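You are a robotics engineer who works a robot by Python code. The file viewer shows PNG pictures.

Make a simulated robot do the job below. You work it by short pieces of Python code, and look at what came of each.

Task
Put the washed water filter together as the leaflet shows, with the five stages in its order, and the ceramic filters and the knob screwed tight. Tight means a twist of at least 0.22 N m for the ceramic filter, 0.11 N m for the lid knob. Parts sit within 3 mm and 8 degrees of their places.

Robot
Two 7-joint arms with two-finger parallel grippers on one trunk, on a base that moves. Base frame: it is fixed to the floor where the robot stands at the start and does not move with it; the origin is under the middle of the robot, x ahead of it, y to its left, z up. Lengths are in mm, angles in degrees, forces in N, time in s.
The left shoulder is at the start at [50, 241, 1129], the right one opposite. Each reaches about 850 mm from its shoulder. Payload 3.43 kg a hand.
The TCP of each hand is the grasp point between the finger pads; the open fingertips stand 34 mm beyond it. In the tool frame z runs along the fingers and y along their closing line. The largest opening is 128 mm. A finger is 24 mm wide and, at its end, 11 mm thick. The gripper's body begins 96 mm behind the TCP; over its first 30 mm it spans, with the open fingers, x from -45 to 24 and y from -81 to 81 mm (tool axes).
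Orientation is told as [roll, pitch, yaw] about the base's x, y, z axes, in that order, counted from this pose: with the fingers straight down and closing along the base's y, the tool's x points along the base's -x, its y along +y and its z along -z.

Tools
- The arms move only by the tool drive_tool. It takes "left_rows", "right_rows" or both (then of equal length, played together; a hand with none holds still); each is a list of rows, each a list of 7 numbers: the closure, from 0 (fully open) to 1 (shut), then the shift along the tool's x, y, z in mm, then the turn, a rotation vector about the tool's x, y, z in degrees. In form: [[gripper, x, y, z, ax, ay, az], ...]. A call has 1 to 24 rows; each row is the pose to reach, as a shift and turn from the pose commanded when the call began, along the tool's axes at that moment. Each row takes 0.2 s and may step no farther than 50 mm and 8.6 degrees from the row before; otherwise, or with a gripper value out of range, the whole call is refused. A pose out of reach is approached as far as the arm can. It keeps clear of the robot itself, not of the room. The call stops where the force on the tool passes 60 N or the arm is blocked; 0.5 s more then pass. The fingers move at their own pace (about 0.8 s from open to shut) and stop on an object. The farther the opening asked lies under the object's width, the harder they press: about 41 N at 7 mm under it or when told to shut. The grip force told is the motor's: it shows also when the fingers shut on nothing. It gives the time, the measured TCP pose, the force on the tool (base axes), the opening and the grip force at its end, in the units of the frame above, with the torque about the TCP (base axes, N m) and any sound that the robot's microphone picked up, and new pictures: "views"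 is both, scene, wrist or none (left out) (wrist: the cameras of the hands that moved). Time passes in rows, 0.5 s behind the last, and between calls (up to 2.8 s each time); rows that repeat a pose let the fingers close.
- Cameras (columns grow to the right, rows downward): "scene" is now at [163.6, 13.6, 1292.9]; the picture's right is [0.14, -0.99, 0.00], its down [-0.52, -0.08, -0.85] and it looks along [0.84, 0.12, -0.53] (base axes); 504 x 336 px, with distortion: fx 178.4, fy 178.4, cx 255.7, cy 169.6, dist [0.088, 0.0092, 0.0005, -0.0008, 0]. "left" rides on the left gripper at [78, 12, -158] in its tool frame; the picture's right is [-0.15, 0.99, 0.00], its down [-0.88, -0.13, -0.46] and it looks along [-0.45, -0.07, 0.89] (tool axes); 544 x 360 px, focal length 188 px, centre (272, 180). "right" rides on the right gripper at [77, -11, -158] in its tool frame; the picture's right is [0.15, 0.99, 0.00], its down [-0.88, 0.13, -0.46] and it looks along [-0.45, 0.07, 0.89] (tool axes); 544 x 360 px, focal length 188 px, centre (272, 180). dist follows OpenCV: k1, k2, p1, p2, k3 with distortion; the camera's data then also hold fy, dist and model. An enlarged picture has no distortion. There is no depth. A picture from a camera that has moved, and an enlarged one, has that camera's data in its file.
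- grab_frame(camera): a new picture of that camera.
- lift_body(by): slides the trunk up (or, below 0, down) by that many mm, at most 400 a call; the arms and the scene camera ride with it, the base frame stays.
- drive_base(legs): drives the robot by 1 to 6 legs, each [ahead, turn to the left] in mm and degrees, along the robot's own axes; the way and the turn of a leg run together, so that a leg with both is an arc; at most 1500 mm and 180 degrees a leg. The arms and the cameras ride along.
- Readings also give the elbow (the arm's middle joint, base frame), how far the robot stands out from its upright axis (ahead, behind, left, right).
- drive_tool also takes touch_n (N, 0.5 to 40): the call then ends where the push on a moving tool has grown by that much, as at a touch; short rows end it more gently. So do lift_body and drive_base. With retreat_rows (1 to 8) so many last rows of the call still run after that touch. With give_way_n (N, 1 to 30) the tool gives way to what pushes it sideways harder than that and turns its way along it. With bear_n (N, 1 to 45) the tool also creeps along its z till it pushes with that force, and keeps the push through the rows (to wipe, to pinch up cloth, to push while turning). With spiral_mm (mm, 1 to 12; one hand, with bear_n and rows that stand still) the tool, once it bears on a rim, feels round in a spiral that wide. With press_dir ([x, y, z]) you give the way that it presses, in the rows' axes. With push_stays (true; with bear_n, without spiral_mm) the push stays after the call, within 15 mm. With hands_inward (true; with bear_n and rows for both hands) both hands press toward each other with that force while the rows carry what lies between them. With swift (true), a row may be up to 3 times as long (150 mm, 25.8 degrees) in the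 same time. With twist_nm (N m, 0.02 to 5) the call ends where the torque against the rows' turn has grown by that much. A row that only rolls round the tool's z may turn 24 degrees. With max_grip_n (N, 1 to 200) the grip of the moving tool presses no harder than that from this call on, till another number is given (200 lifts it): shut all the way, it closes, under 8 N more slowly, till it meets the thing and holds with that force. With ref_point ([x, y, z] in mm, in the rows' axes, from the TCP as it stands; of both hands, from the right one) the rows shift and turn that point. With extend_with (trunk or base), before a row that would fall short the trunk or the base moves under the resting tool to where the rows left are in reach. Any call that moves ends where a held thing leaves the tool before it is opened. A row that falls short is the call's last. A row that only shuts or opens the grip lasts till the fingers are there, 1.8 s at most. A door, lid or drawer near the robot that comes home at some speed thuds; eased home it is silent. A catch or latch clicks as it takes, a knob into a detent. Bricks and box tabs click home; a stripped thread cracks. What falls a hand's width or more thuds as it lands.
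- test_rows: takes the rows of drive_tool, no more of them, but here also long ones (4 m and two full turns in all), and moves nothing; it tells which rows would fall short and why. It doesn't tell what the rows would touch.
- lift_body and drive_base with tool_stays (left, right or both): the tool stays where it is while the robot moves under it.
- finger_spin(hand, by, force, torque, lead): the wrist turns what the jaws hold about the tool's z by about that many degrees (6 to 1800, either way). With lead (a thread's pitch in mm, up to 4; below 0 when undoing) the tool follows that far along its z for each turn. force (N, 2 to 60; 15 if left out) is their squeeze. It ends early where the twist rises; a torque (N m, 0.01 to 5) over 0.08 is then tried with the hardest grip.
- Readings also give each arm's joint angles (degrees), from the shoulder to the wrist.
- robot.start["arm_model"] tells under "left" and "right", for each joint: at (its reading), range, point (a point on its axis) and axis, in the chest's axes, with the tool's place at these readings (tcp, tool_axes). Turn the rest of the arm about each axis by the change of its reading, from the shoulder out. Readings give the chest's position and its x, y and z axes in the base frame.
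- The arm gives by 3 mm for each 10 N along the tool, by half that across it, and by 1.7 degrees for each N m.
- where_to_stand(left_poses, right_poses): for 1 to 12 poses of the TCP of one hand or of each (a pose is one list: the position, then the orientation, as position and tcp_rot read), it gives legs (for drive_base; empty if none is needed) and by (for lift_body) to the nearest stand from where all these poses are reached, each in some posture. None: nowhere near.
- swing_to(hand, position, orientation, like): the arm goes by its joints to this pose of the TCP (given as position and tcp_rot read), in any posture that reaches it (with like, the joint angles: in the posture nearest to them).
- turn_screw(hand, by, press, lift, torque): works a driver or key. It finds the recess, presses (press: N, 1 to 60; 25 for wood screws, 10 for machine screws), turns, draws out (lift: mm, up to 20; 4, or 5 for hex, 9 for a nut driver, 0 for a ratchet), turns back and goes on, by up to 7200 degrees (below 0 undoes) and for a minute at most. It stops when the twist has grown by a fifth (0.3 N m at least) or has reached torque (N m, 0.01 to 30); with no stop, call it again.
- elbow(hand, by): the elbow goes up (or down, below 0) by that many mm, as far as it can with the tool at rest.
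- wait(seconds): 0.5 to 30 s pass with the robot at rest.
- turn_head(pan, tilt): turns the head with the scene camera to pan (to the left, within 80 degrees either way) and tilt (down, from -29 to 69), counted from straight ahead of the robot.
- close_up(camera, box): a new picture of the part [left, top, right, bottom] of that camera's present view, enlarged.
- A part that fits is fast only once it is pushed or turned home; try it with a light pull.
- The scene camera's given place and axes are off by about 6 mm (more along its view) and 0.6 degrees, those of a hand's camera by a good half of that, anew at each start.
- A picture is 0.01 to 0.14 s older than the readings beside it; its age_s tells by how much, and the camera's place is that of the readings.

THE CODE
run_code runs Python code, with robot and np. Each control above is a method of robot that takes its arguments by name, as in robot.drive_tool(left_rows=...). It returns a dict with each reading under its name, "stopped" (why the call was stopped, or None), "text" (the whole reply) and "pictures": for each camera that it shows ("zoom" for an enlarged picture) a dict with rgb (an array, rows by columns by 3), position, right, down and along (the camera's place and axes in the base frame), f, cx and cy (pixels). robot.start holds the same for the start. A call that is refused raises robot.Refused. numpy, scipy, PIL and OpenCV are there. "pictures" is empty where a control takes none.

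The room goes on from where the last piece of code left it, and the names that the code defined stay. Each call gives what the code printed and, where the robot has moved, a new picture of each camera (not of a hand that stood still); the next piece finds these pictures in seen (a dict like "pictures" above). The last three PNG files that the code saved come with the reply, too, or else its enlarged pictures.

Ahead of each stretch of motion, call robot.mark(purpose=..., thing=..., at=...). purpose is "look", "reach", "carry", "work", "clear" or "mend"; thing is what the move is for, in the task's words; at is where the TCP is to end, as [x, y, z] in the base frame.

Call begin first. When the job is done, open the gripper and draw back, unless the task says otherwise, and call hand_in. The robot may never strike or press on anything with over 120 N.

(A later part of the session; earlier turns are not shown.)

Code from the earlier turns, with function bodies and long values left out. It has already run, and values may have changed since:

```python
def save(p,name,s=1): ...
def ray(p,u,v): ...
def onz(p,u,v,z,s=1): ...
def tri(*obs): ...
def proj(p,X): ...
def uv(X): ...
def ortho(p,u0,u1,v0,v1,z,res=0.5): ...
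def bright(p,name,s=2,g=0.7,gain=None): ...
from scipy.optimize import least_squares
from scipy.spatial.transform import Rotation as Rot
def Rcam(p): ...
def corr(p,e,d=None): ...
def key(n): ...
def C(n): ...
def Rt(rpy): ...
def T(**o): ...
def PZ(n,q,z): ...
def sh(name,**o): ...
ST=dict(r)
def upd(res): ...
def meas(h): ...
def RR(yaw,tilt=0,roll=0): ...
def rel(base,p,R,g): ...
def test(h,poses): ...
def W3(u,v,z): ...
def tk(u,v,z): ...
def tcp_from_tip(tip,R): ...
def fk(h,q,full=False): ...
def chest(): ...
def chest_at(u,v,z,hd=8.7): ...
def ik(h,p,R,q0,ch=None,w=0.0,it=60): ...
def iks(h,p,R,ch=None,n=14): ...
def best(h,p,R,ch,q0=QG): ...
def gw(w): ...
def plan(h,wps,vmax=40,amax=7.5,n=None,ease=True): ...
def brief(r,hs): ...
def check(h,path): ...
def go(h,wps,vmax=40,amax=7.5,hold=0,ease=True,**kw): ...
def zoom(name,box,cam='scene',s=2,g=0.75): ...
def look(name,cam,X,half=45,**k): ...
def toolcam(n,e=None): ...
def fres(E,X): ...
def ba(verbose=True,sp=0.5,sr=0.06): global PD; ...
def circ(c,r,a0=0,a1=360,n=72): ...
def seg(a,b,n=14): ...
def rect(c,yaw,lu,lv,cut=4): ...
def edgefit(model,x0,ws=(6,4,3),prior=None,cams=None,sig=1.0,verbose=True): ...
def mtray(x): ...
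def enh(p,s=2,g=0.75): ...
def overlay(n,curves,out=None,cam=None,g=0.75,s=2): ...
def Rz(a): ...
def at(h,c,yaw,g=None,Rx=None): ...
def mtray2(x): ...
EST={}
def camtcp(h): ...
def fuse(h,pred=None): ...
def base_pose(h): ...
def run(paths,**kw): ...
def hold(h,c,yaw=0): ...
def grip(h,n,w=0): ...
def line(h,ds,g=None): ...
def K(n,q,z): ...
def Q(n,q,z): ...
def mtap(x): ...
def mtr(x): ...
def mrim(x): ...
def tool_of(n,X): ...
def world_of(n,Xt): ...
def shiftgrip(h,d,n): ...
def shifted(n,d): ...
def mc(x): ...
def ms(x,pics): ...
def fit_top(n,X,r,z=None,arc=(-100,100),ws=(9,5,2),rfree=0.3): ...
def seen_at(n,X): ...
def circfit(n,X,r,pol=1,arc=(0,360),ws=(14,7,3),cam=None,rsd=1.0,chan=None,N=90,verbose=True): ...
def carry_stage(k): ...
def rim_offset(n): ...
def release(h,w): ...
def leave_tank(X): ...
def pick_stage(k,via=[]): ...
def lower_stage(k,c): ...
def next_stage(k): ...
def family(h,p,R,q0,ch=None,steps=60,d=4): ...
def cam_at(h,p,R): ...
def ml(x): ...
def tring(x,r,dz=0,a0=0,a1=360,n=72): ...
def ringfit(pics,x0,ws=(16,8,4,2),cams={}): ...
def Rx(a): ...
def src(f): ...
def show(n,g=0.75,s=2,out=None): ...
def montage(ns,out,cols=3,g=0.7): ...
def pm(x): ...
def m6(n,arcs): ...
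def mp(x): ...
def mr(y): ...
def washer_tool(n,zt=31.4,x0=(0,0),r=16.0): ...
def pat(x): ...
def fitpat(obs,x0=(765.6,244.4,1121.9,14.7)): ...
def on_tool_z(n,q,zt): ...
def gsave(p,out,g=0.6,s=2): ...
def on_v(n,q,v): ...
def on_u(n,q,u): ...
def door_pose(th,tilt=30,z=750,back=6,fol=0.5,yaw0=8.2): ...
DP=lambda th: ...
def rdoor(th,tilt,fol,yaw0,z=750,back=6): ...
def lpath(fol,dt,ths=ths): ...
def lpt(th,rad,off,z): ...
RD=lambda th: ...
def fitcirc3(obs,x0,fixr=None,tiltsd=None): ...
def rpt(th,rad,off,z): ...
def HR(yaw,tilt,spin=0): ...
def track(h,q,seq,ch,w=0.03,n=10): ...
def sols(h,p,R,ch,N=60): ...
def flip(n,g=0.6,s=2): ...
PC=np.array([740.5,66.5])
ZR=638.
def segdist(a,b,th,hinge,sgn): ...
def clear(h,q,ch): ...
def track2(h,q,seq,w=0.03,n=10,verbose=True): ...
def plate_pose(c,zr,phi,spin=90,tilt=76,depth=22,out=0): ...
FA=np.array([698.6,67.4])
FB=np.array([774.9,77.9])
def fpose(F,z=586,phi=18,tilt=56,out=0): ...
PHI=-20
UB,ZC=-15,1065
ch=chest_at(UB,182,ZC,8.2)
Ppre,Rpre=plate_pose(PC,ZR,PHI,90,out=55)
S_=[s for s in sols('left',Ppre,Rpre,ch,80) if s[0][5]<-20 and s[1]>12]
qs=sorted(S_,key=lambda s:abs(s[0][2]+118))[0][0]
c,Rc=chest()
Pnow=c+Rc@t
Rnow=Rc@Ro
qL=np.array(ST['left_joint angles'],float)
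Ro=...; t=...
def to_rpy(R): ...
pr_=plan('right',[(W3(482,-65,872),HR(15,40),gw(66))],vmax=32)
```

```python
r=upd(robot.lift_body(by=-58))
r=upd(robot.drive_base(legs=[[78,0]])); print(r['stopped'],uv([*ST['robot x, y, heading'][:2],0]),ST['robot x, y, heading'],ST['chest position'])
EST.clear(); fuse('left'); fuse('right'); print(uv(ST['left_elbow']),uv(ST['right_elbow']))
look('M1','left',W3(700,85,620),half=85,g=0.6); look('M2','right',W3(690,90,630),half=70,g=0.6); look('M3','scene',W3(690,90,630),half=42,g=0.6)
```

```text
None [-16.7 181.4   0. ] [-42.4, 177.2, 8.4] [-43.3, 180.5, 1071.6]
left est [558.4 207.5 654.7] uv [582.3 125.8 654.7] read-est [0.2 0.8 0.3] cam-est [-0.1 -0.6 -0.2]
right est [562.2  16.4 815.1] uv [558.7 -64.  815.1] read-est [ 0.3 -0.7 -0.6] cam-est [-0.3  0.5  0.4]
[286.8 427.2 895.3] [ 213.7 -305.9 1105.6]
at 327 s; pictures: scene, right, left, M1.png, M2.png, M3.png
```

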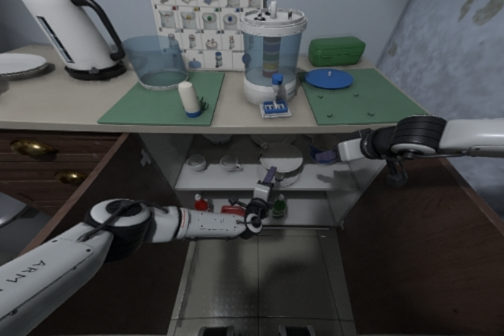

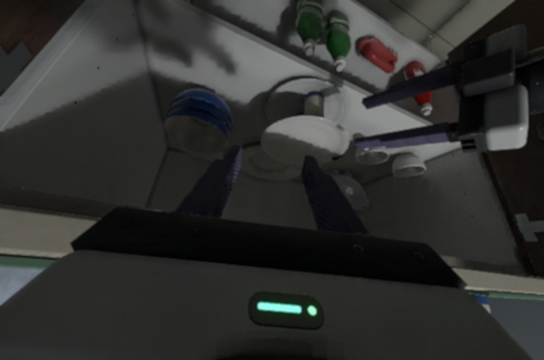

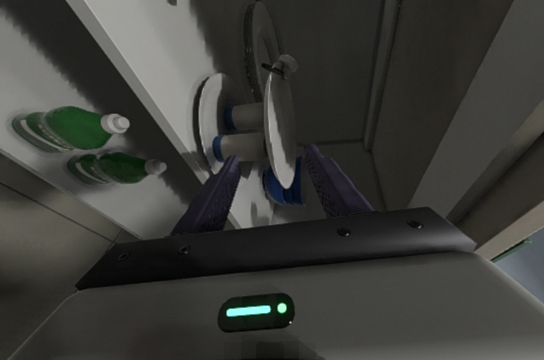

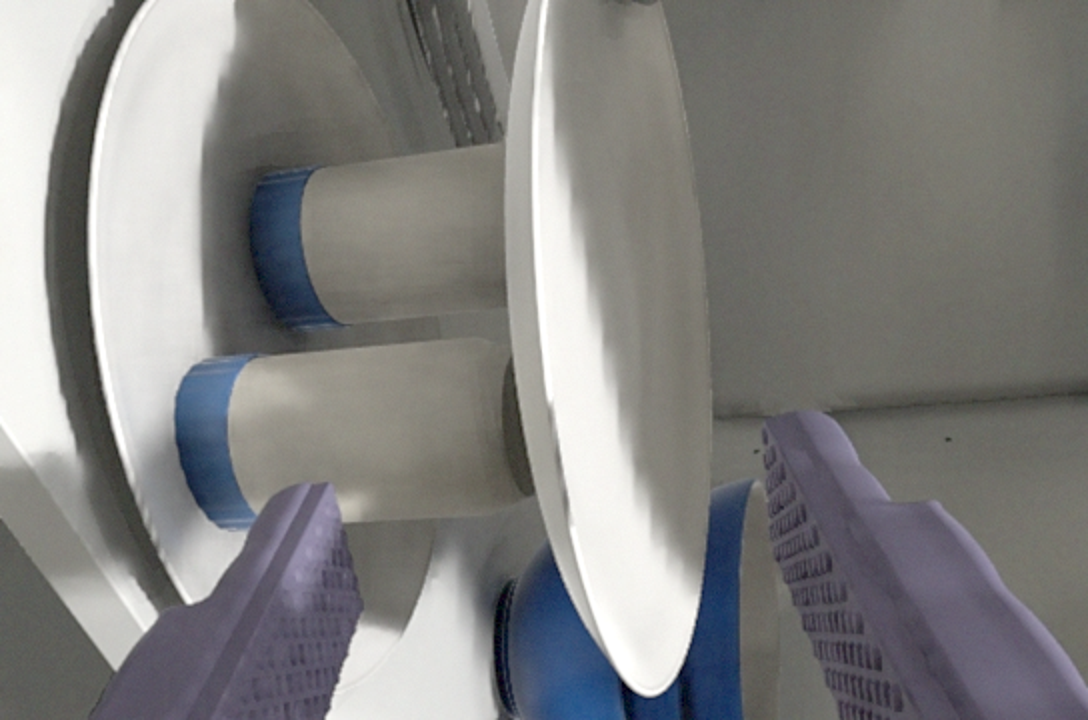

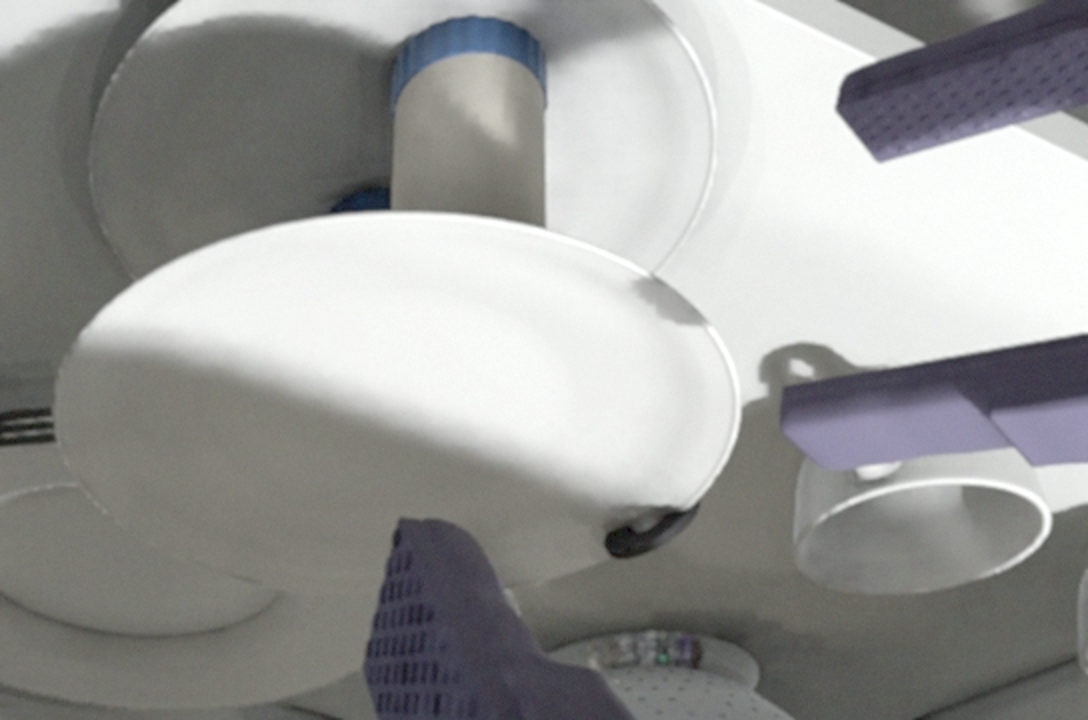

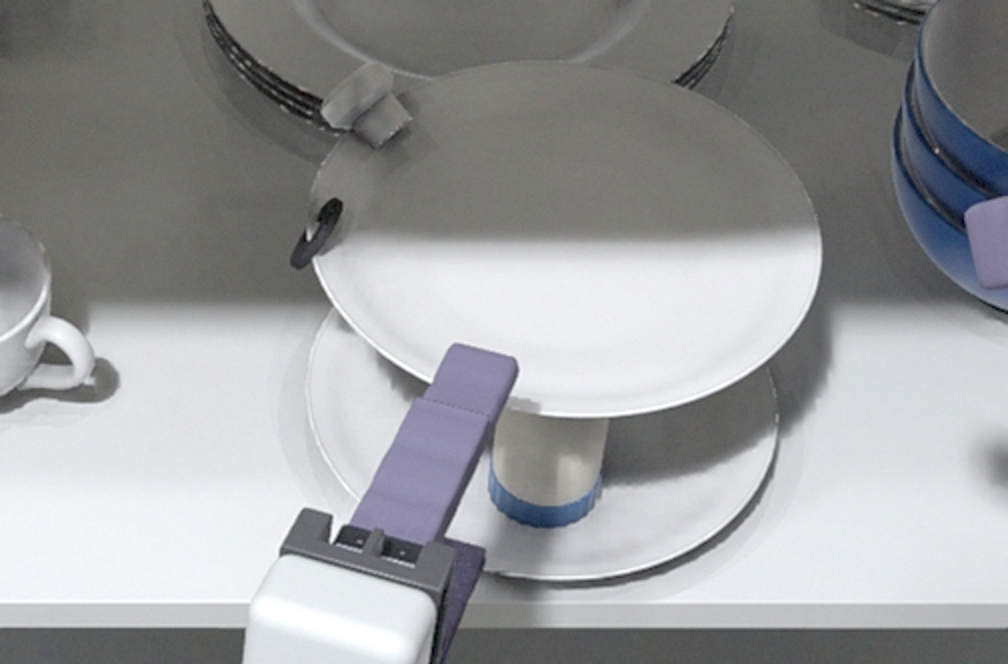

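```python
up={'M1':[(541,10),(536,130),(540,280),(553,420),(575,560),(605,655),(645,696),(682,660),(704,560),(712,420),(706,260),(688,110),(664,0)],
    'M2':[(54,410),(75,345),(150,275),(260,228),(400,211),(540,228),(650,276),(720,345),(742,420),(725,475),(80,487),(140,540)],
    'M3':[(821,250),(800,170),(730,110),(640,72),(550,60),(450,72),(330,160),(330,298),(390,362),(570,417),(680,402),(760,362),(808,305)]}
xu=fitcirc3(up,[*W3(740,66,638),0,0,99.5])
xu1=fitcirc3({'M1':up['M1']},xu,fixr=xu[5],tiltsd=0.15)
print('centre in tool',tool_of('M1',xu1[:3]),'seen at',uv(seen_at('M1',xu1[:3])))
prof={}
for q in [(622,682),(600,652),(575,607),(555,555),(535,480),(520,410),(510,340),(504,230),(508,100),(520,30)]:
    o,d=ray(C('M1'),q[0]/2,q[1]/2); t=np.linspace(100,450,3501); Pp=o+t[:,None]*d; rr=np.hypot(*(Pp[:,:2]-xu1[:2]).T); dz=Pp[:,2]-xu1[2]
    for r_ in range(64,100,4):
        i=np.where(np.diff(np.sign(rr-r_))!=0)[0]
        for k in i: prof[r_]=max(prof.get(r_,-99),dz[k]) if True else 0
    print(q,[(r_,round(float(dz[np.where(np.diff(np.sign(rr-r_))!=0)[0]].max()),1)) for r_ in (96,92,88,84,80,76,72) if (rr<r_).any()])
```

```text
uv [738.5  68.1 638.2] tilt [ 0.1 -0.3] r 99.7 rms 2.9
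uv [737.5  69.2 638.3] tilt [ 0.3 -0.3] r 99.7 rms 1.6
centre in tool [  1.46  24.84 164.09] seen at [737.8  70.  638.5]
(622, 682) [(96, -5.8)]
(600, 652) [(96, -4.5), (92, -7.4), (88, -12.2)]
(575, 607) [(96, -5.6), (92, -7.5), (88, -9.5), (84, -11.8), (80, -14.7), (76, -19.3)]
(555, 555) [(96, -6.3), (92, -7.9), (88, -9.5), (84, -11.2), (80, -13.0), (76, -14.9), (72, -17.0)]
(535, 480) [(96, -6.8), (92, -8.3), (88, -9.7), (84, -11.1), (80, -12.5), (76, -14.0), (72, -15.5)]
(520, 410) [(96, -7.5), (92, -8.8), (88, -10.1), (84, -11.5), (80, -12.8), (76, -14.1), (72, -15.5)]
(510, 340) [(96, -7.8), (92, -9.1), (88, -10.4), (84, -11.7), (80, -13.0), (76, -14.3), (72, -15.6)]
(504, 230) [(96, -7.4), (92, -8.7), (88, -10.0), (84, -11.4), (80, -12.8), (76, -14.1), (72, -15.5)]
(508, 100) [(96, -6.6), (92, -8.2), (88, -9.7), (84, -11.4), (80, -13.1), (76, -14.8), (72, -16.7)]
(520, 30) [(96, -5.4), (92, -7.2), (88, -9.1), (84, -11.2), (80, -13.6), (76, -16.7)]
at 327 s; pictures: none, as the robot has not moved
```

```python
PC=np.array([737.8,69.6]); ZR=638.4; TP=69
def plate_pose(c,zr,phi,spin=90,tilt=TP,depth=24,out=0):
    R=HR(phi,tilt,spin); d=np.array([np.cos(np.radians(phi)),np.sin(np.radians(phi))]); rim=np.array(c)-d*99.6
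    return W3(rim[0],rim[1],zr-2.5)-R[:,2]*(34.4-depth+out),R
w=[(*plate_pose(PC,ZR,PHI,out=32),gw(30)),(*plate_pose(PC,ZR,PHI),gw(26))]
pl=plan('left',w,vmax=12,amax=4); print(len(pl))
if check('left',pl):
    r=run({'left':pl}); print(uv(ST['left_elbow']))
    look('M1','left',W3(650,100,634),half=70,g=0.6); look('M3','scene',W3(690,90,630),half=42,g=0.6)
```

```text
7
every row is in reach
left pos [613.8, 195.4, 639.3] uv [635.4 105.9 639.3] rot [69.0, 0.0, -101.9] F [-0.2, 0.4, 0.0] T [0.02, 0.01, -0.03] w 27.9 gf 0.2 q [  57.   -5. -112.   44.  -24.  -37.   30.]
t 328.7 stopped: None ["left joints allow a turn about the tool's z of: [220.0, -200.0]", 'stops so far: 1']
left est [613.4 196.  639.5] uv [635.  106.5 639.5] read-est [ 0.4 -0.6 -0.2] cam-est [-0.3 -0.3 -0.1]
[286.6 383.6 898.8]
Traceback (most recent call last):
  File "code191", line 9, in <module>
    look('M1','left',W3(650,100,634),half=70,g=0.6); look('M3','scene',W3(690,90,630),half=42,g=0.6)
    ~~~~^^^^^^^^^^^^^^^^^^^^^^^^^^^^^^^^^^^^^^^^^^^
  File "code32", line 55, in look
    return zoom(name,[q[0]-hw,q[1]-hh,q[0]+hw,q[1]+hh],cam,**k)
  File "code32", line 49, in zoom
    if cam!='scene': TP[name]=meas(cam)
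                     ~~^^^^^^
TypeError: 'int' object does not support item assignment
at 329 s; pictures: scene, left, 796_zoom.png
```

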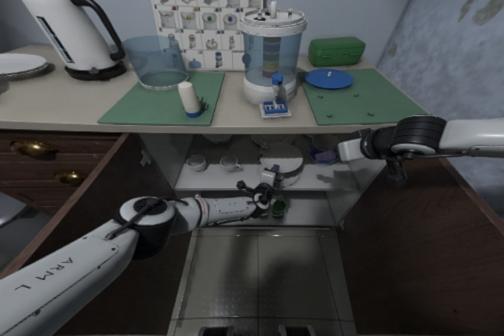

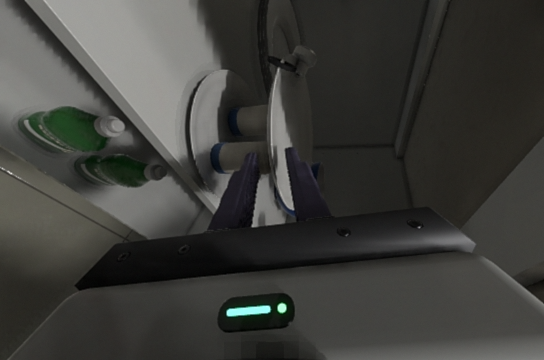

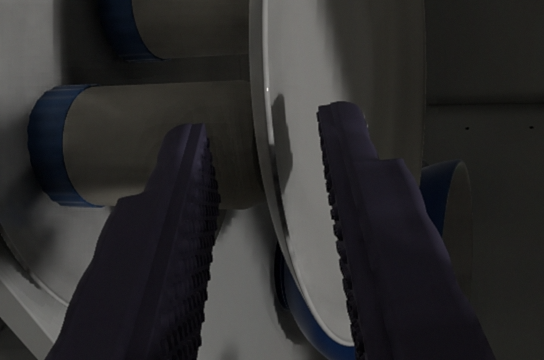

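```python
TP={}
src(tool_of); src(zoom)
look('M1','left',W3(650,100,634),half=70,g=0.6); look('M3','scene',W3(690,90,630),half=42,g=0.6)
```

```text
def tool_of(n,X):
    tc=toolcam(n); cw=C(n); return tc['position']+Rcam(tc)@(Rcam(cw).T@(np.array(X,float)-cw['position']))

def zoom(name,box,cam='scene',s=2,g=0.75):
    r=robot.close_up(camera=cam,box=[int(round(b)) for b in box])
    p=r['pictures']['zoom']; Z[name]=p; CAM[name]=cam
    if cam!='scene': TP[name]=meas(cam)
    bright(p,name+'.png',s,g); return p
at 329 s; pictures: M1.png, M3.png
```

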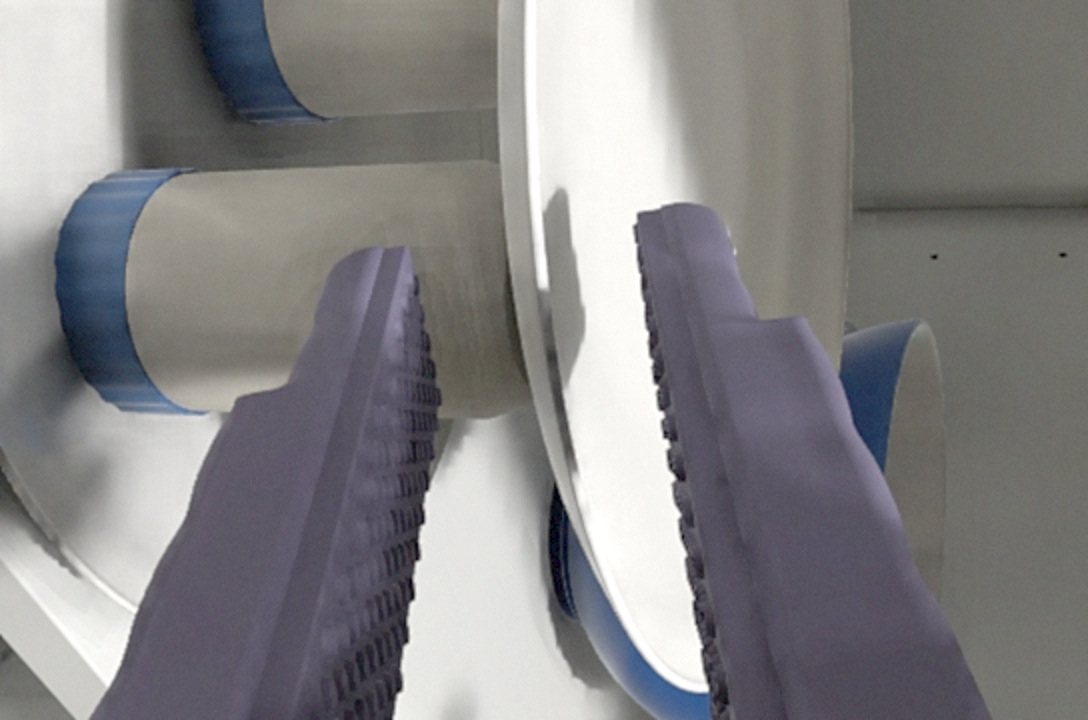

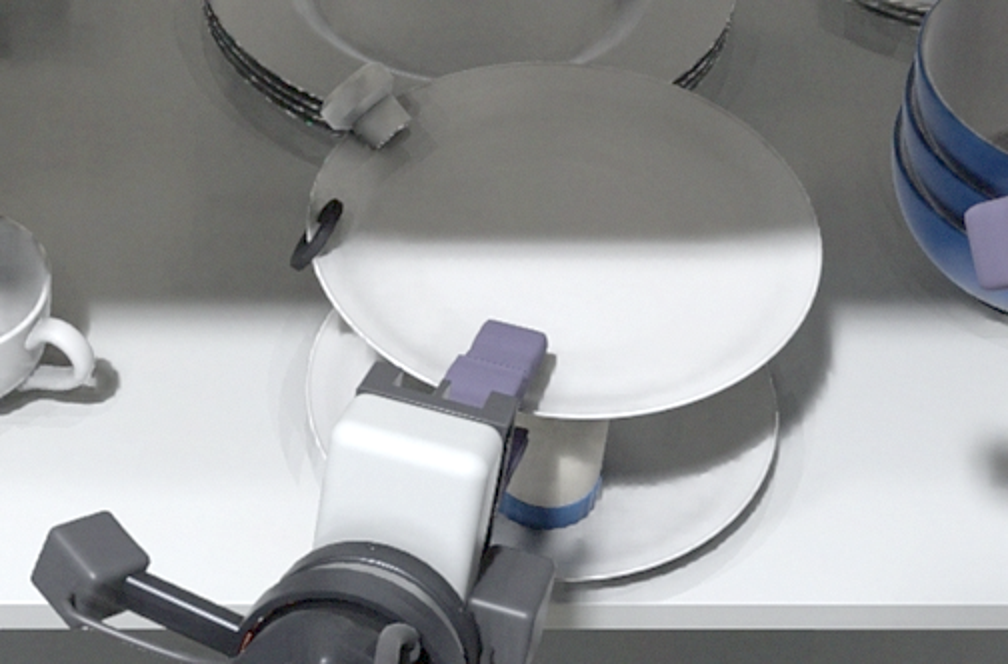

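```python
r=grip('left',45)
look('M1','left',W3(700,85,620),half=95,g=0.6); look('M3','scene',W3(690,90,630),half=42,g=0.6); look('M2','right',W3(690,90,630),half=70,g=0.6)
```

```text
left pos [613.6, 195.5, 638.8] uv [635.2 106.  638.8] rot [68.5, 0.0, -102.0] F [-0.4, 0.1, 0.5] T [0.03, 0.29, -0.03] w 4.8 gf 41.2 q [  58.   -5. -112.   44.  -23.  -37.   30.]
t 329.2 stopped: None ["left joints allow a turn about the tool's z of: [220.0, -200.0]", 'stops so far: 1']
at 329 s; pictures: scene, left, M1.png, M3.png, M2.png
```

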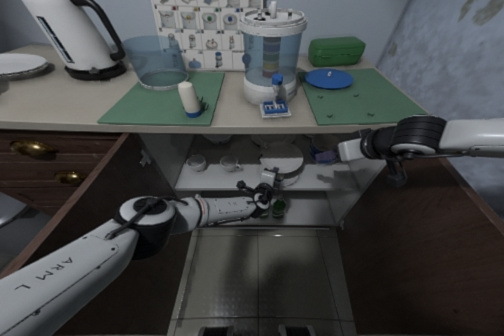

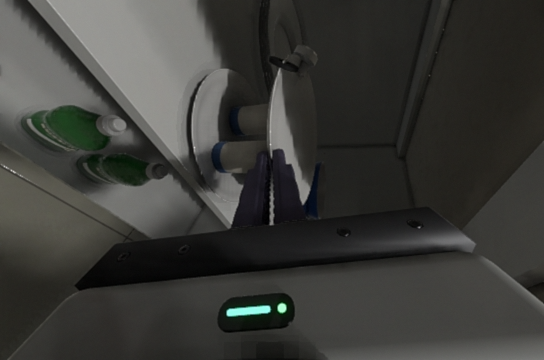

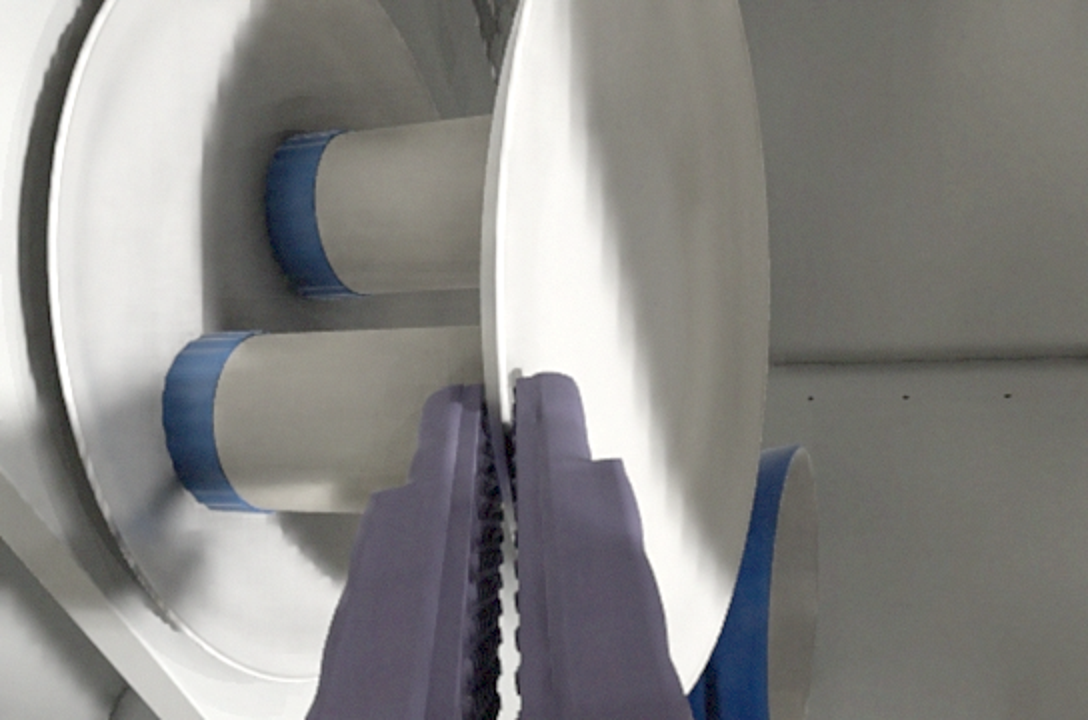

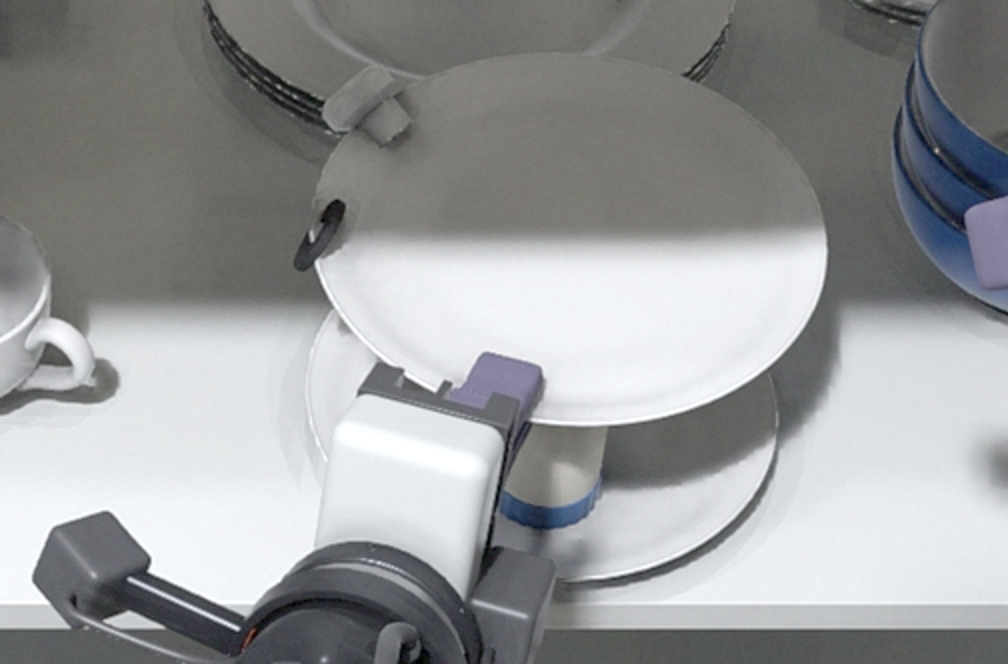

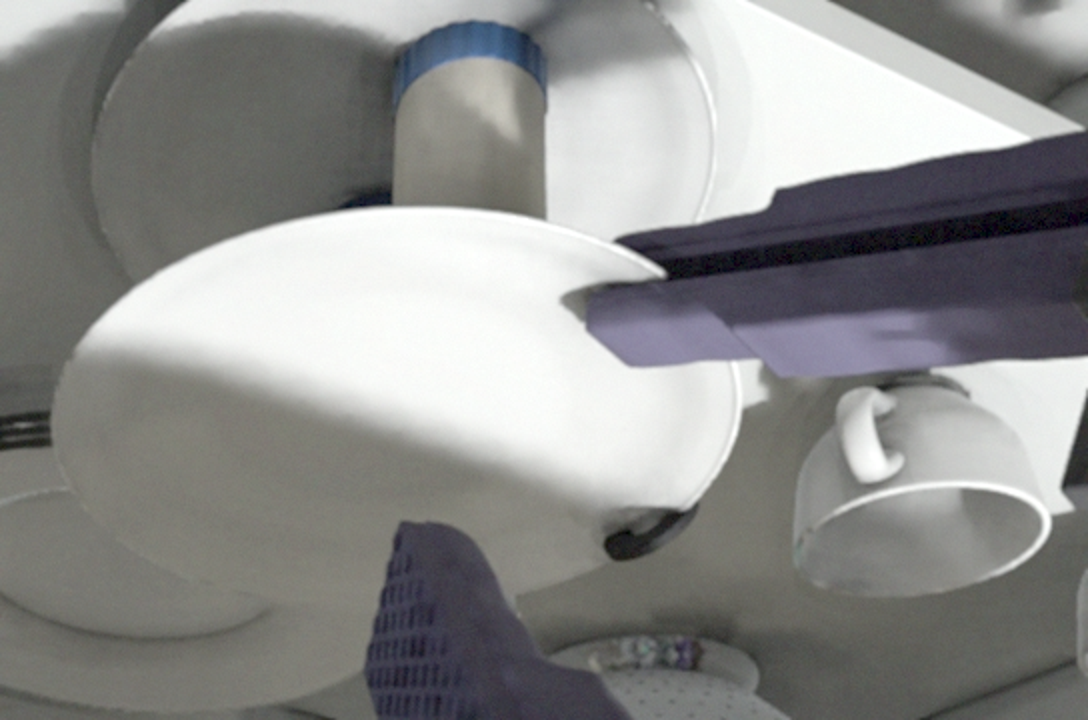

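```python
fuse('left',EST['left']); p0,R0=EST['left']; p0=p0.copy()
robot.mark(purpose='carry',thing='upper dinner plate with the washer and the knob',at=(p0+[0,0,45]).tolist())
r=run({'left':line('left',[[0,0,z] for z in (2,6,12,20,28,35,40,43,45)])}); print(uv(ST['left_elbow']))
zoom('M4',[255,38,335,91],'left',g=0.6); look('M3','scene',W3(690,90,650),half=42,g=0.6); look('M2','right',W3(700,90,650),half=75,g=0.6)
```

```text
left est [612.9 195.9 639.1] uv [634.6 106.4 639.1] read-est [ 0.7 -0.4 -0.3] cam-est [-1.1  0.2 -0.3]
left pos [613.3, 196.7, 683.8] uv [635.1 107.2 683.8] rot [69.0, 0.2, -101.9] F [-0.2, 0.5, -2.8] T [0.07, 0.37, 0.01] w 4.8 gf 41.4 q [  64.   -0. -112.   57.  -16.  -42.   24.]
t 331.5 stopped: None ["left joints allow a turn about the tool's z of: [220.0, -210.0]", 'stops so far: 1']
left est [613.2 195.9 684.5] uv [634.9 106.4 684.5] read-est [ 0.1  0.8 -0.7] cam-est [ 0.2 -0.6  1. ]
[309.6 408.5 927.4]
at 331 s; pictures: scene, left, M4.png, M3.png, M2.png
```

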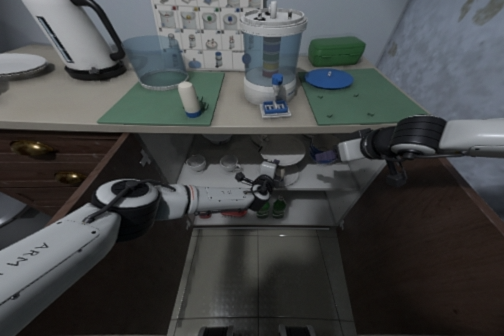

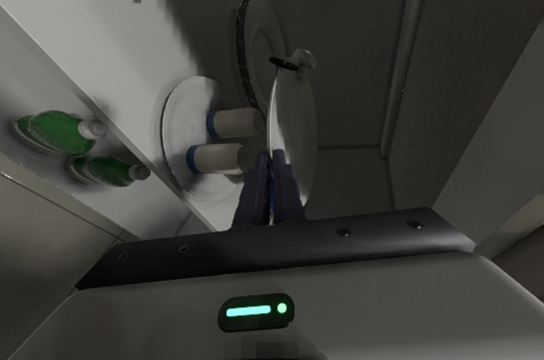

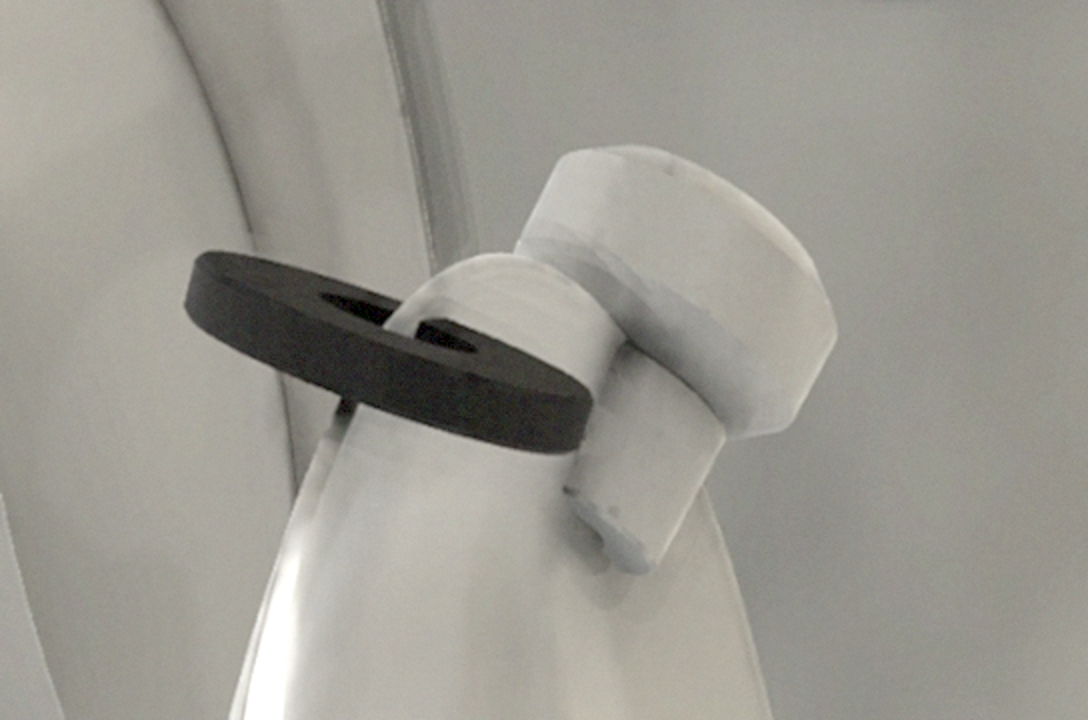

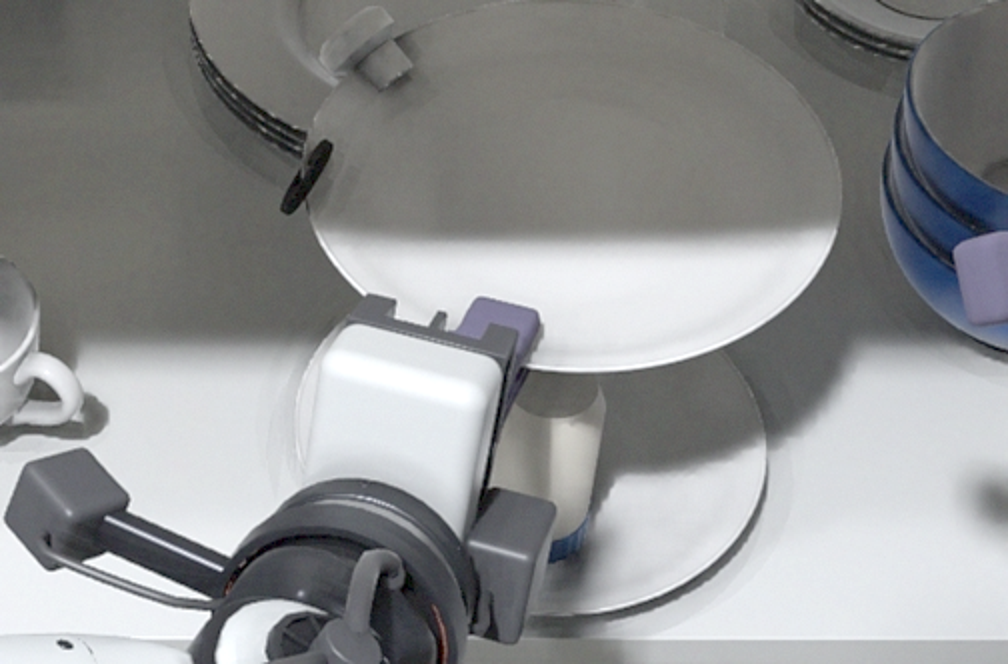

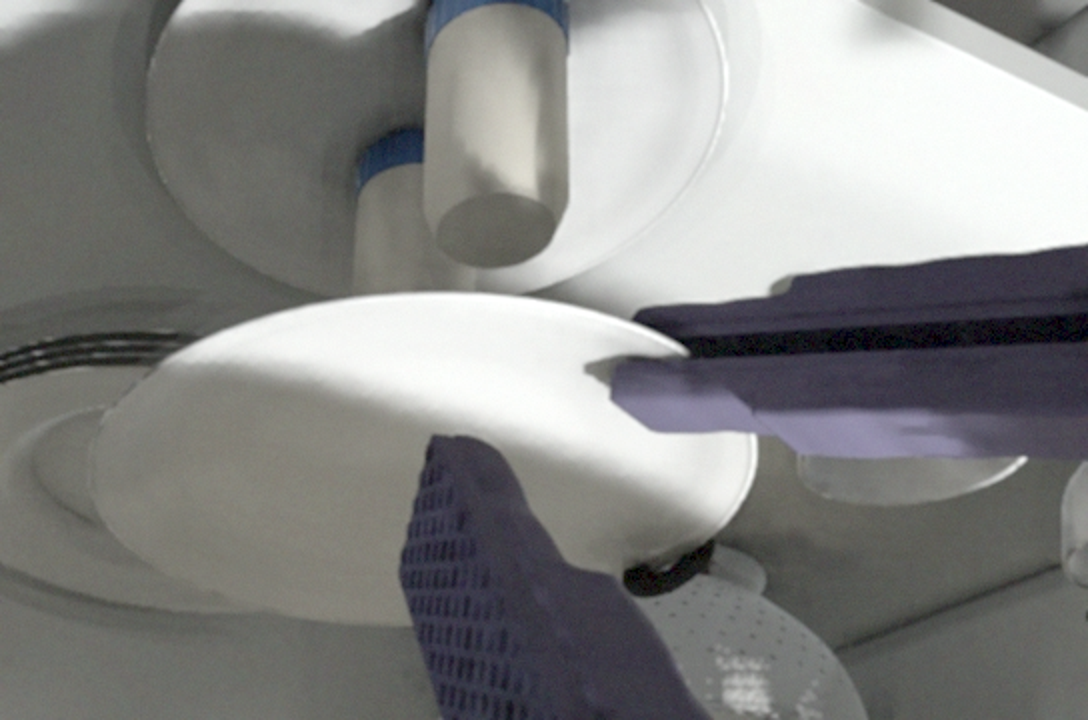

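```python
qL=np.array(ST['left_joint angles'],float); qR=np.array(ST['right_joint angles'],float); ch0=chest(); print(uv(ch0[0]))
dB=-265; DF=330
chB=chest_at(-17+dB,182,1066,8.2); chF=chest_at(-17+dB+DF,182,1066,8.2)
sft=lambda p,d: p+W3(d,0,0)-W3(0,0,0)
for hd,cv,zr in ((-70,-30,975),(-75,0,975),(-60,-30,975)):
    print('left',hd,cv)
    L2=plate_pose([555-DF,cv],zr,hd); L1=plate_pose([380,60],840,-38)
    q=track2('left',qL,[(sft(EST['left'][0],dB),EST['left'][1],chB),(*L1,chB),(*L2,chB),(sft(L2[0],DF),L2[1],chF)],w=0.01)
    aw=np.radians(91+hd+20); ak=np.radians(48+hd+20)
    Wp=W3(555+100*np.cos(aw),cv+100*np.sin(aw),zr+38); Kp=W3(555+108*np.cos(ak),cv+108*np.sin(ak),zr+35)
    print(' right')
    q=track2('right',qR,[(sft(EST['right'][0],dB),EST['right'][1],chB),(sft(Kp+[0,0,55],-DF),HR(np.degrees(ak),0),chB),(Kp+[0,0,55],HR(np.degrees(ak),0),chF),(Kp,HR(np.degrees(ak),0),chF),(Wp,HR(np.degrees(aw)-20,0),chF)],w=0.02)
```

```text
[ -17.7  185.1 1071.3]
left -70 -30
   [294. 127. 841.] err 0.0 marg 28 jump 9 door,wall [100 796] el [  48.  543. 1008.] [79.0, 26.0, -103.0, 103.0, 1.0, -40.0, -2.0]
   [188.  73. 976.] err 0.0 marg 31 jump 4 door,wall [120 916] el [  36.  556. 1151.] [109.0, 29.0, -113.0, 112.0, 32.0, -8.0, -18.0]
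   [518.  73. 976.] err 0.0 marg 32 jump 0 door,wall [177 923] el [ 366.  556. 1151.] [109.0, 29.0, -113.0, 112.0, 32.0, -8.0, -18.0]
 right
   [ 333.  -34. 1065.] err 13.0 marg 0 jump 40 door,wall [143  67] el [  55.  -32. 1182.] [113.0, -1.0, -101.0, 2.0, -77.0, 112.0, -172.0]
   [ 663.  -34. 1065.] err 13.0 marg 0 jump 2 door,wall [208 334] el [ 384.  -32. 1184.] [113.0, -1.0, -92.0, 2.0, -86.0, 112.0, -172.0]
   [ 663.  -34. 1010.] err 380.3 marg 0 jump 21 door,wall [208 338] el [ 375.   80. 1076.] [93.0, -23.0, -97.0, 2.0, -95.0, 96.0, -172.0]
   [ 630.   36. 1013.] err 326.3 marg 0 jump 0 door,wall [208 447] el [ 375.   80. 1088.] [95.0, -23.0, -96.0, 2.0, -94.0, 95.0, -172.0]
left -75 0
   [294. 127. 841.] err 0.0 marg 28 jump 9 door,wall [100 796] el [  48.  543. 1008.] [79.0, 26.0, -103.0, 103.0, 1.0, -40.0, -2.0]
   [197. 106. 976.] err 0.0 marg 26 jump 6 door,wall [119 919] el [  20.  572. 1170.] [115.0, 32.0, -121.0, 109.0, 27.0, 6.0, -14.0]
   [527. 106. 976.] err 0.0 marg 26 jump 0 door,wall [179 939] el [ 350.  572. 1170.] [115.0, 32.0, -121.0, 109.0, 27.0, 6.0, -14.0]
 right
   [ 332.  -13. 1065.] err 2.4 marg 4 jump 32 door,wall [144  68] el [  54.  -43. 1187.] [114.0, 1.0, -100.0, 10.0, -76.0, 111.0, -163.0]
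   [ 662.  -13. 1065.] err 2.3 marg 3 jump 2 door,wall [208 324] el [ 384.  -43. 1186.] [113.0, 1.0, -91.0, 10.0, -85.0, 112.0, -163.0]
   [ 662.  -13. 1010.] err 0.0 marg 3 jump 6 door,wall [206 260] el [ 387. -107. 1169.] [110.0, 12.0, -99.0, 35.0, -75.0, 104.0, -150.0]
   [ 636.   59. 1013.] err 0.0 marg 11 jump 1 door,wall [206 260] el [ 386.  -92. 1177.] [112.0, 10.0, -98.0, 44.0, -72.0, 103.0, -161.0]
left -60 -30
   [294. 127. 841.] err 0.0 marg 28 jump 9 door,wall [100 796] el [  48.  543. 1008.] [79.0, 26.0, -103.0, 103.0, 1.0, -40.0, -2.0]
   [170.  65. 976.] err 0.0 marg 23 jump 3 door,wall [120 914] el [  47.  552. 1112.] [100.0, 28.0, -101.0, 121.0, 28.0, -32.0, -15.0]
   [500.  65. 976.] err 0.0 marg 23 jump 0 door,wall [167 919] el [ 377.  552. 1111.] [100.0, 28.0, -101.0, 121.0, 28.0, -32.0, -15.0]
 right
   [ 332.  -15. 1065.] err 33.7 marg 0 jump 32 door,wall [143  67] el [  54.  -43. 1186.] [113.0, 1.0, -98.0, 10.0, -79.0, 112.0, -172.0]
   [ 662.  -15. 1065.] err 54.8 marg 0 jump 13 door,wall [208 306] el [ 383.  -24. 1185.] [113.0, -3.0, -89.0, 3.0, -89.0, 112.0, -172.0]
   [ 662.  -15. 1010.] err 262.0 marg 0 jump 20 door,wall [208 344] el [ 373.   80. 1104.] [98.0, -23.0, -96.0, 2.0, -95.0, 97.0, -172.0]
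   [ 618.   48. 1013.] err 273.3 marg 0 jump 1 door,wall [208 447] el [ 375.   80. 1086.] [95.0, -23.0, -95.0, 2.0, -94.0, 94.0, -172.0]
at 331 s; pictures: none, as the robot has not moved
```

```python
for ubF in (90,125):
    DF=ubF-(-17+dB); chF=chest_at(ubF,182,1066,8.2); hd,cu,cv,zr=-85,540,15,975
    print('== base',ubF)
    L2=plate_pose([cu-DF,cv],zr,hd); L1=plate_pose([350,60],850,-42)
    q=track2('left',qL,[(sft(EST['left'][0],dB),EST['left'][1],chB),(*L1,chB),(*L2,chB),(sft(L2[0],DF),L2[1],chF),(*plate_pose([560,300],1040,-75),chF)],w=0.01)
    aw=np.radians(91+hd+20); ak=np.radians(48+hd+20)
    Wp=W3(cu+100*np.cos(aw),cv+100*np.sin(aw),zr+38); Kp=W3(cu+108*np.cos(ak),cv+108*np.sin(ak),zr+35)
    print(' right')
    q=track2('right',qR,[(sft(EST['right'][0],dB),EST['right'][1],chB),(sft(Kp+[0,0,45],-DF),HR(np.degrees(ak),0),chB),(Kp+[0,0,45],HR(np.degrees(ak),0),chF),(Kp,HR(np.degrees(ak),0),chF),
       (W3(690,-60,1000),HR(-5,30),chF),(W3(740,-120,940),HR(0,58),chF),(Wp+[0,0,40],HR(15,0),chF),(Wp,HR(15,0),chF),(W3(700,-40,990),HR(0,20,40),chF),(W3(700,-40,945),HR(0,48,90),chF),
       (W3(520,-20,940),HR(0,25),chF),(W3(540,40,720),HR(2,40),chF),(*fpose(FA,590,2,44,out=60),chF),(*fpose(FA,590,2,44),chF),(*fpose(FB,590,2,46),chF),(W3(520,40,700),HR(2,46),chF),(W3(500,0,990),HR(2,46),chF),(W3(660,-150,968),HR(2,46),chF)],w=0.02)
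```

```text
== base 90
   [269. 133. 851.] err 0.0 marg 28 jump 10 door,wall [ 99 799] el [  42.  562. 1019.] [81.0, 30.0, -104.0, 109.0, 1.0, -38.0, -2.0]
   [158. 124. 976.] err 0.0 marg 24 jump 6 door,wall [126 940] el [   8.  590. 1171.] [116.0, 36.0, -123.0, 111.0, 16.0, 18.0, -8.0]
   [530. 124. 976.] err 0.0 marg 24 jump 1 door,wall [173 958] el [ 381.  596. 1159.] [113.0, 37.0, -119.0, 111.0, 6.0, 17.0, 0.0]
   [ 532.  406. 1041.] err 0.0 marg 20 jump 5 door,wall [145 984] el [ 196.  727. 1093.] [123.0, 82.0, -115.0, 108.0, -24.0, 56.0, 23.0]
 right
   [ 271.  -17. 1055.] err 0.0 marg 10 jump 10 door,wall [145  65] el [  24. -165. 1207.] [120.0, 24.0, -102.0, 58.0, -67.0, 105.0, -128.0]
   [ 643.  -17. 1055.] err 0.0 marg 11 jump 1 door,wall [198 202] el [ 393. -164. 1213.] [121.0, 23.0, -105.0, 58.0, -65.0, 103.0, -129.0]
   [ 643.  -17. 1010.] err 0.0 marg 12 jump 1 door,wall [198 188] el [ 395. -179. 1196.] [118.0, 26.0, -106.0, 65.0, -66.0, 98.0, -126.0]
   [ 690.  -60. 1000.] err 0.0 marg 19 jump 3 door,wall [189 110] el [ 357. -256. 1168.] [116.0, 43.0, -102.0, 92.0, -95.0, 78.0, -126.0]
   [ 740. -120.  940.] err 0.0 marg 26 jump 5 door,wall [145  50] el [ 313. -317. 1082.] [96.0, 60.0, -98.0, 105.0, -138.0, 51.0, -115.0]
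   [ 630.   59. 1053.] err 0.0 marg 10 jump 11 door,wall [155  58] el [ 409. -127. 1205.] [118.0, 16.0, -97.0, 59.0, -68.0, 105.0, -151.0]
   [ 630.   59. 1013.] err 0.0 marg 11 jump 1 door,wall [198 227] el [ 411. -140. 1195.] [116.0, 19.0, -101.0, 65.0, -67.0, 99.0, -149.0]
   [700. -40. 990.] err 0.0 marg 18 jump 5 door,wall [194 146] el [ 382. -221. 1173.] [115.0, 35.0, -103.0, 77.0, -84.0, 81.0, -99.0]
   [700. -40. 945.] err 0.0 marg 35 jump 9 door,wall [162  82] el [ 350. -285. 1105.] [101.0, 50.0, -97.0, 109.0, -126.0, 66.0, -22.0]
   [520. -20. 940.] err 0.0 marg 14 jump 10 door,wall [163  57] el [ 318. -302. 1140.] [113.0, 55.0, -96.0, 130.0, -96.0, 85.0, -105.0]
   [540.  40. 720.] err 0.0 marg 5 jump 7 door,wall [67 66] el [ 379. -248. 1003.] [77.0, 41.0, -112.0, 126.0, -159.0, 76.0, -78.0]
   [651.  66. 639.] err 0.0 marg 0 jump 4 door,wall [ 55 124] el [ 403. -186.  960.] [70.0, 27.0, -112.0, 93.0, -164.0, 58.0, -80.0]
   [693.  67. 596.] err 0.0 marg 0 jump 2 door,wall [ 57 184] el [ 407. -153.  937.] [66.0, 21.0, -112.0, 76.0, -164.0, 48.0, -81.0]
   [769.  78. 596.] err 0.0 marg 1 jump 3 door,wall [ 71 219] el [417. -95. 931.] [65.0, 10.0, -111.0, 51.0, -156.0, 36.0, -90.0]
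   [520.  40. 700.] err 16.6 marg 0 jump 12 door,wall [ 68 187] el [ 437. -148. 1087.] [97.0, 19.0, -147.0, 127.0, -164.0, 75.0, -39.0]
   [500.  -0. 990.] err 50.4 marg 0 jump 8 door,wall [157  62] el [ 300. -305. 1169.] [124.0, 56.0, -99.0, 144.0, -110.0, 84.0, -90.0]
   [ 660. -150.  968.] err 0.3 marg 0 jump 5 door,wall [150  22] el [ 259. -345. 1094.] [104.0, 70.0, -94.0, 113.0, -114.0, 63.0, -133.0]
== base 125
   [269. 133. 851.] err 0.0 marg 28 jump 10 door,wall [ 99 799] el [  42.  562. 1019.] [81.0, 30.0, -104.0, 109.0, 1.0, -38.0, -2.0]
   [124. 124. 976.] err 0.0 marg 24 jump 6 door,wall [126 941] el [  -1.  601. 1174.] [118.0, 38.0, -123.0, 119.0, 19.0, 12.0, -11.0]
   [530. 124. 976.] err 0.0 marg 24 jump 1 door,wall [174 969] el [ 406.  604. 1167.] [116.0, 39.0, -121.0, 119.0, 11.0, 12.0, -4.0]
   [ 532.  406. 1041.] err 0.0 marg 12 jump 6 door,wall [138 993] el [ 201.  732. 1075.] [130.0, 88.0, -119.0, 115.0, -28.0, 56.0, 28.0]
 right
   [ 236.  -17. 1055.] err 0.0 marg 11 jump 9 door,wall [146  64] el [   7. -194. 1212.] [122.0, 29.0, -102.0, 71.0, -65.0, 104.0, -122.0]
   [ 643.  -17. 1055.] err 0.0 marg 12 jump 1 door,wall [195 174] el [ 410. -192. 1219.] [124.0, 29.0, -105.0, 71.0, -63.0, 102.0, -122.0]
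   [ 643.  -17. 1010.] err 0.0 marg 13 jump 1 door,wall [195 162] el [ 413. -205. 1202.] [121.0, 32.0, -106.0, 77.0, -65.0, 97.0, -120.0]
   [ 690.  -60. 1000.] err 0.0 marg 20 jump 3 door,wall [189  93] el [ 375. -274. 1168.] [118.0, 47.0, -102.0, 100.0, -95.0, 79.0, -122.0]
   [ 740. -120.  940.] err 0.0 marg 24 jump 5 door,wall [143  36] el [ 326. -330. 1079.] [96.0, 65.0, -98.0, 113.0, -140.0, 54.0, -113.0]
   [ 630.   59. 1053.] err 0.0 marg 11 jump 11 door,wall [151  44] el [ 433. -154. 1210.] [120.0, 22.0, -96.0, 71.0, -65.0, 104.0, -144.0]
   [ 630.   59. 1013.] err 0.0 marg 13 jump 2 door,wall [195 203] el [ 434. -164. 1202.] [119.0, 23.0, -101.0, 76.0, -65.0, 97.0, -143.0]
   [700. -40. 990.] err 0.0 marg 20 jump 5 door,wall [193 124] el [ 400. -243. 1176.] [117.0, 40.0, -103.0, 88.0, -84.0, 82.0, -93.0]
   [700. -40. 945.] err 0.0 marg 27 jump 8 door,wall [161  69] el [ 370. -298. 1105.] [102.0, 54.0, -97.0, 117.0, -127.0, 70.0, -18.0]
   [520. -20. 940.] err 0.0 marg 8 jump 10 door,wall [162  47] el [ 343. -310. 1140.] [114.0, 58.0, -95.0, 136.0, -94.0, 86.0, -101.0]
   [540.  40. 720.] err 0.0 marg 2 jump 7 door,wall [68 60] el [ 413. -248. 1001.] [77.0, 41.0, -116.0, 132.0, -162.0, 81.0, -74.0]
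   [651.  66. 639.] err 4.8 marg 0 jump 4 door,wall [ 62 123] el [ 452. -177.  990.] [77.0, 25.0, -124.0, 100.0, -164.0, 61.0, -67.0]
   [693.  67. 596.] err 4.4 marg 0 jump 2 door,wall [ 93 193] el [ 456. -149.  967.] [73.0, 20.0, -125.0, 84.0, -164.0, 52.0, -67.0]
   [769.  78. 596.] err 2.7 marg 0 jump 2 door,wall [ 86 219] el [ 452. -119.  939.] [67.0, 15.0, -114.0, 64.0, -161.0, 42.0, -81.0]
   [520.  40. 700.] err 19.5 marg 0 jump 10 door,wall [ 87 206] el [ 475. -139. 1076.] [95.0, 17.0, -147.0, 132.0, -164.0, 82.0, -36.0]
   [500.  -0. 990.] err 135.4 marg 0 jump 9 door,wall [175  58] el [ 321. -309. 1180.] [129.0, 57.0, -99.0, 144.0, -106.0, 85.0, -85.0]
   [ 660. -150.  968.] err 72.7 marg 0 jump 6 door,wall [147  12] el [ 269. -354. 1090.] [105.0, 76.0, -93.0, 121.0, -114.0, 65.0, -131.0]
at 331 s; pictures: none, as the robot has not moved
```

```python
from PIL import Image
for cam in ['scene','left','right']:
    r=robot.grab_frame(camera=cam)
    p=list(r['pictures'].values())[0]
    gsave(p,'now_%s.png'%cam)
```

```text
at 331 s; pictures: now_scene.png, now_left.png, now_right.png
```

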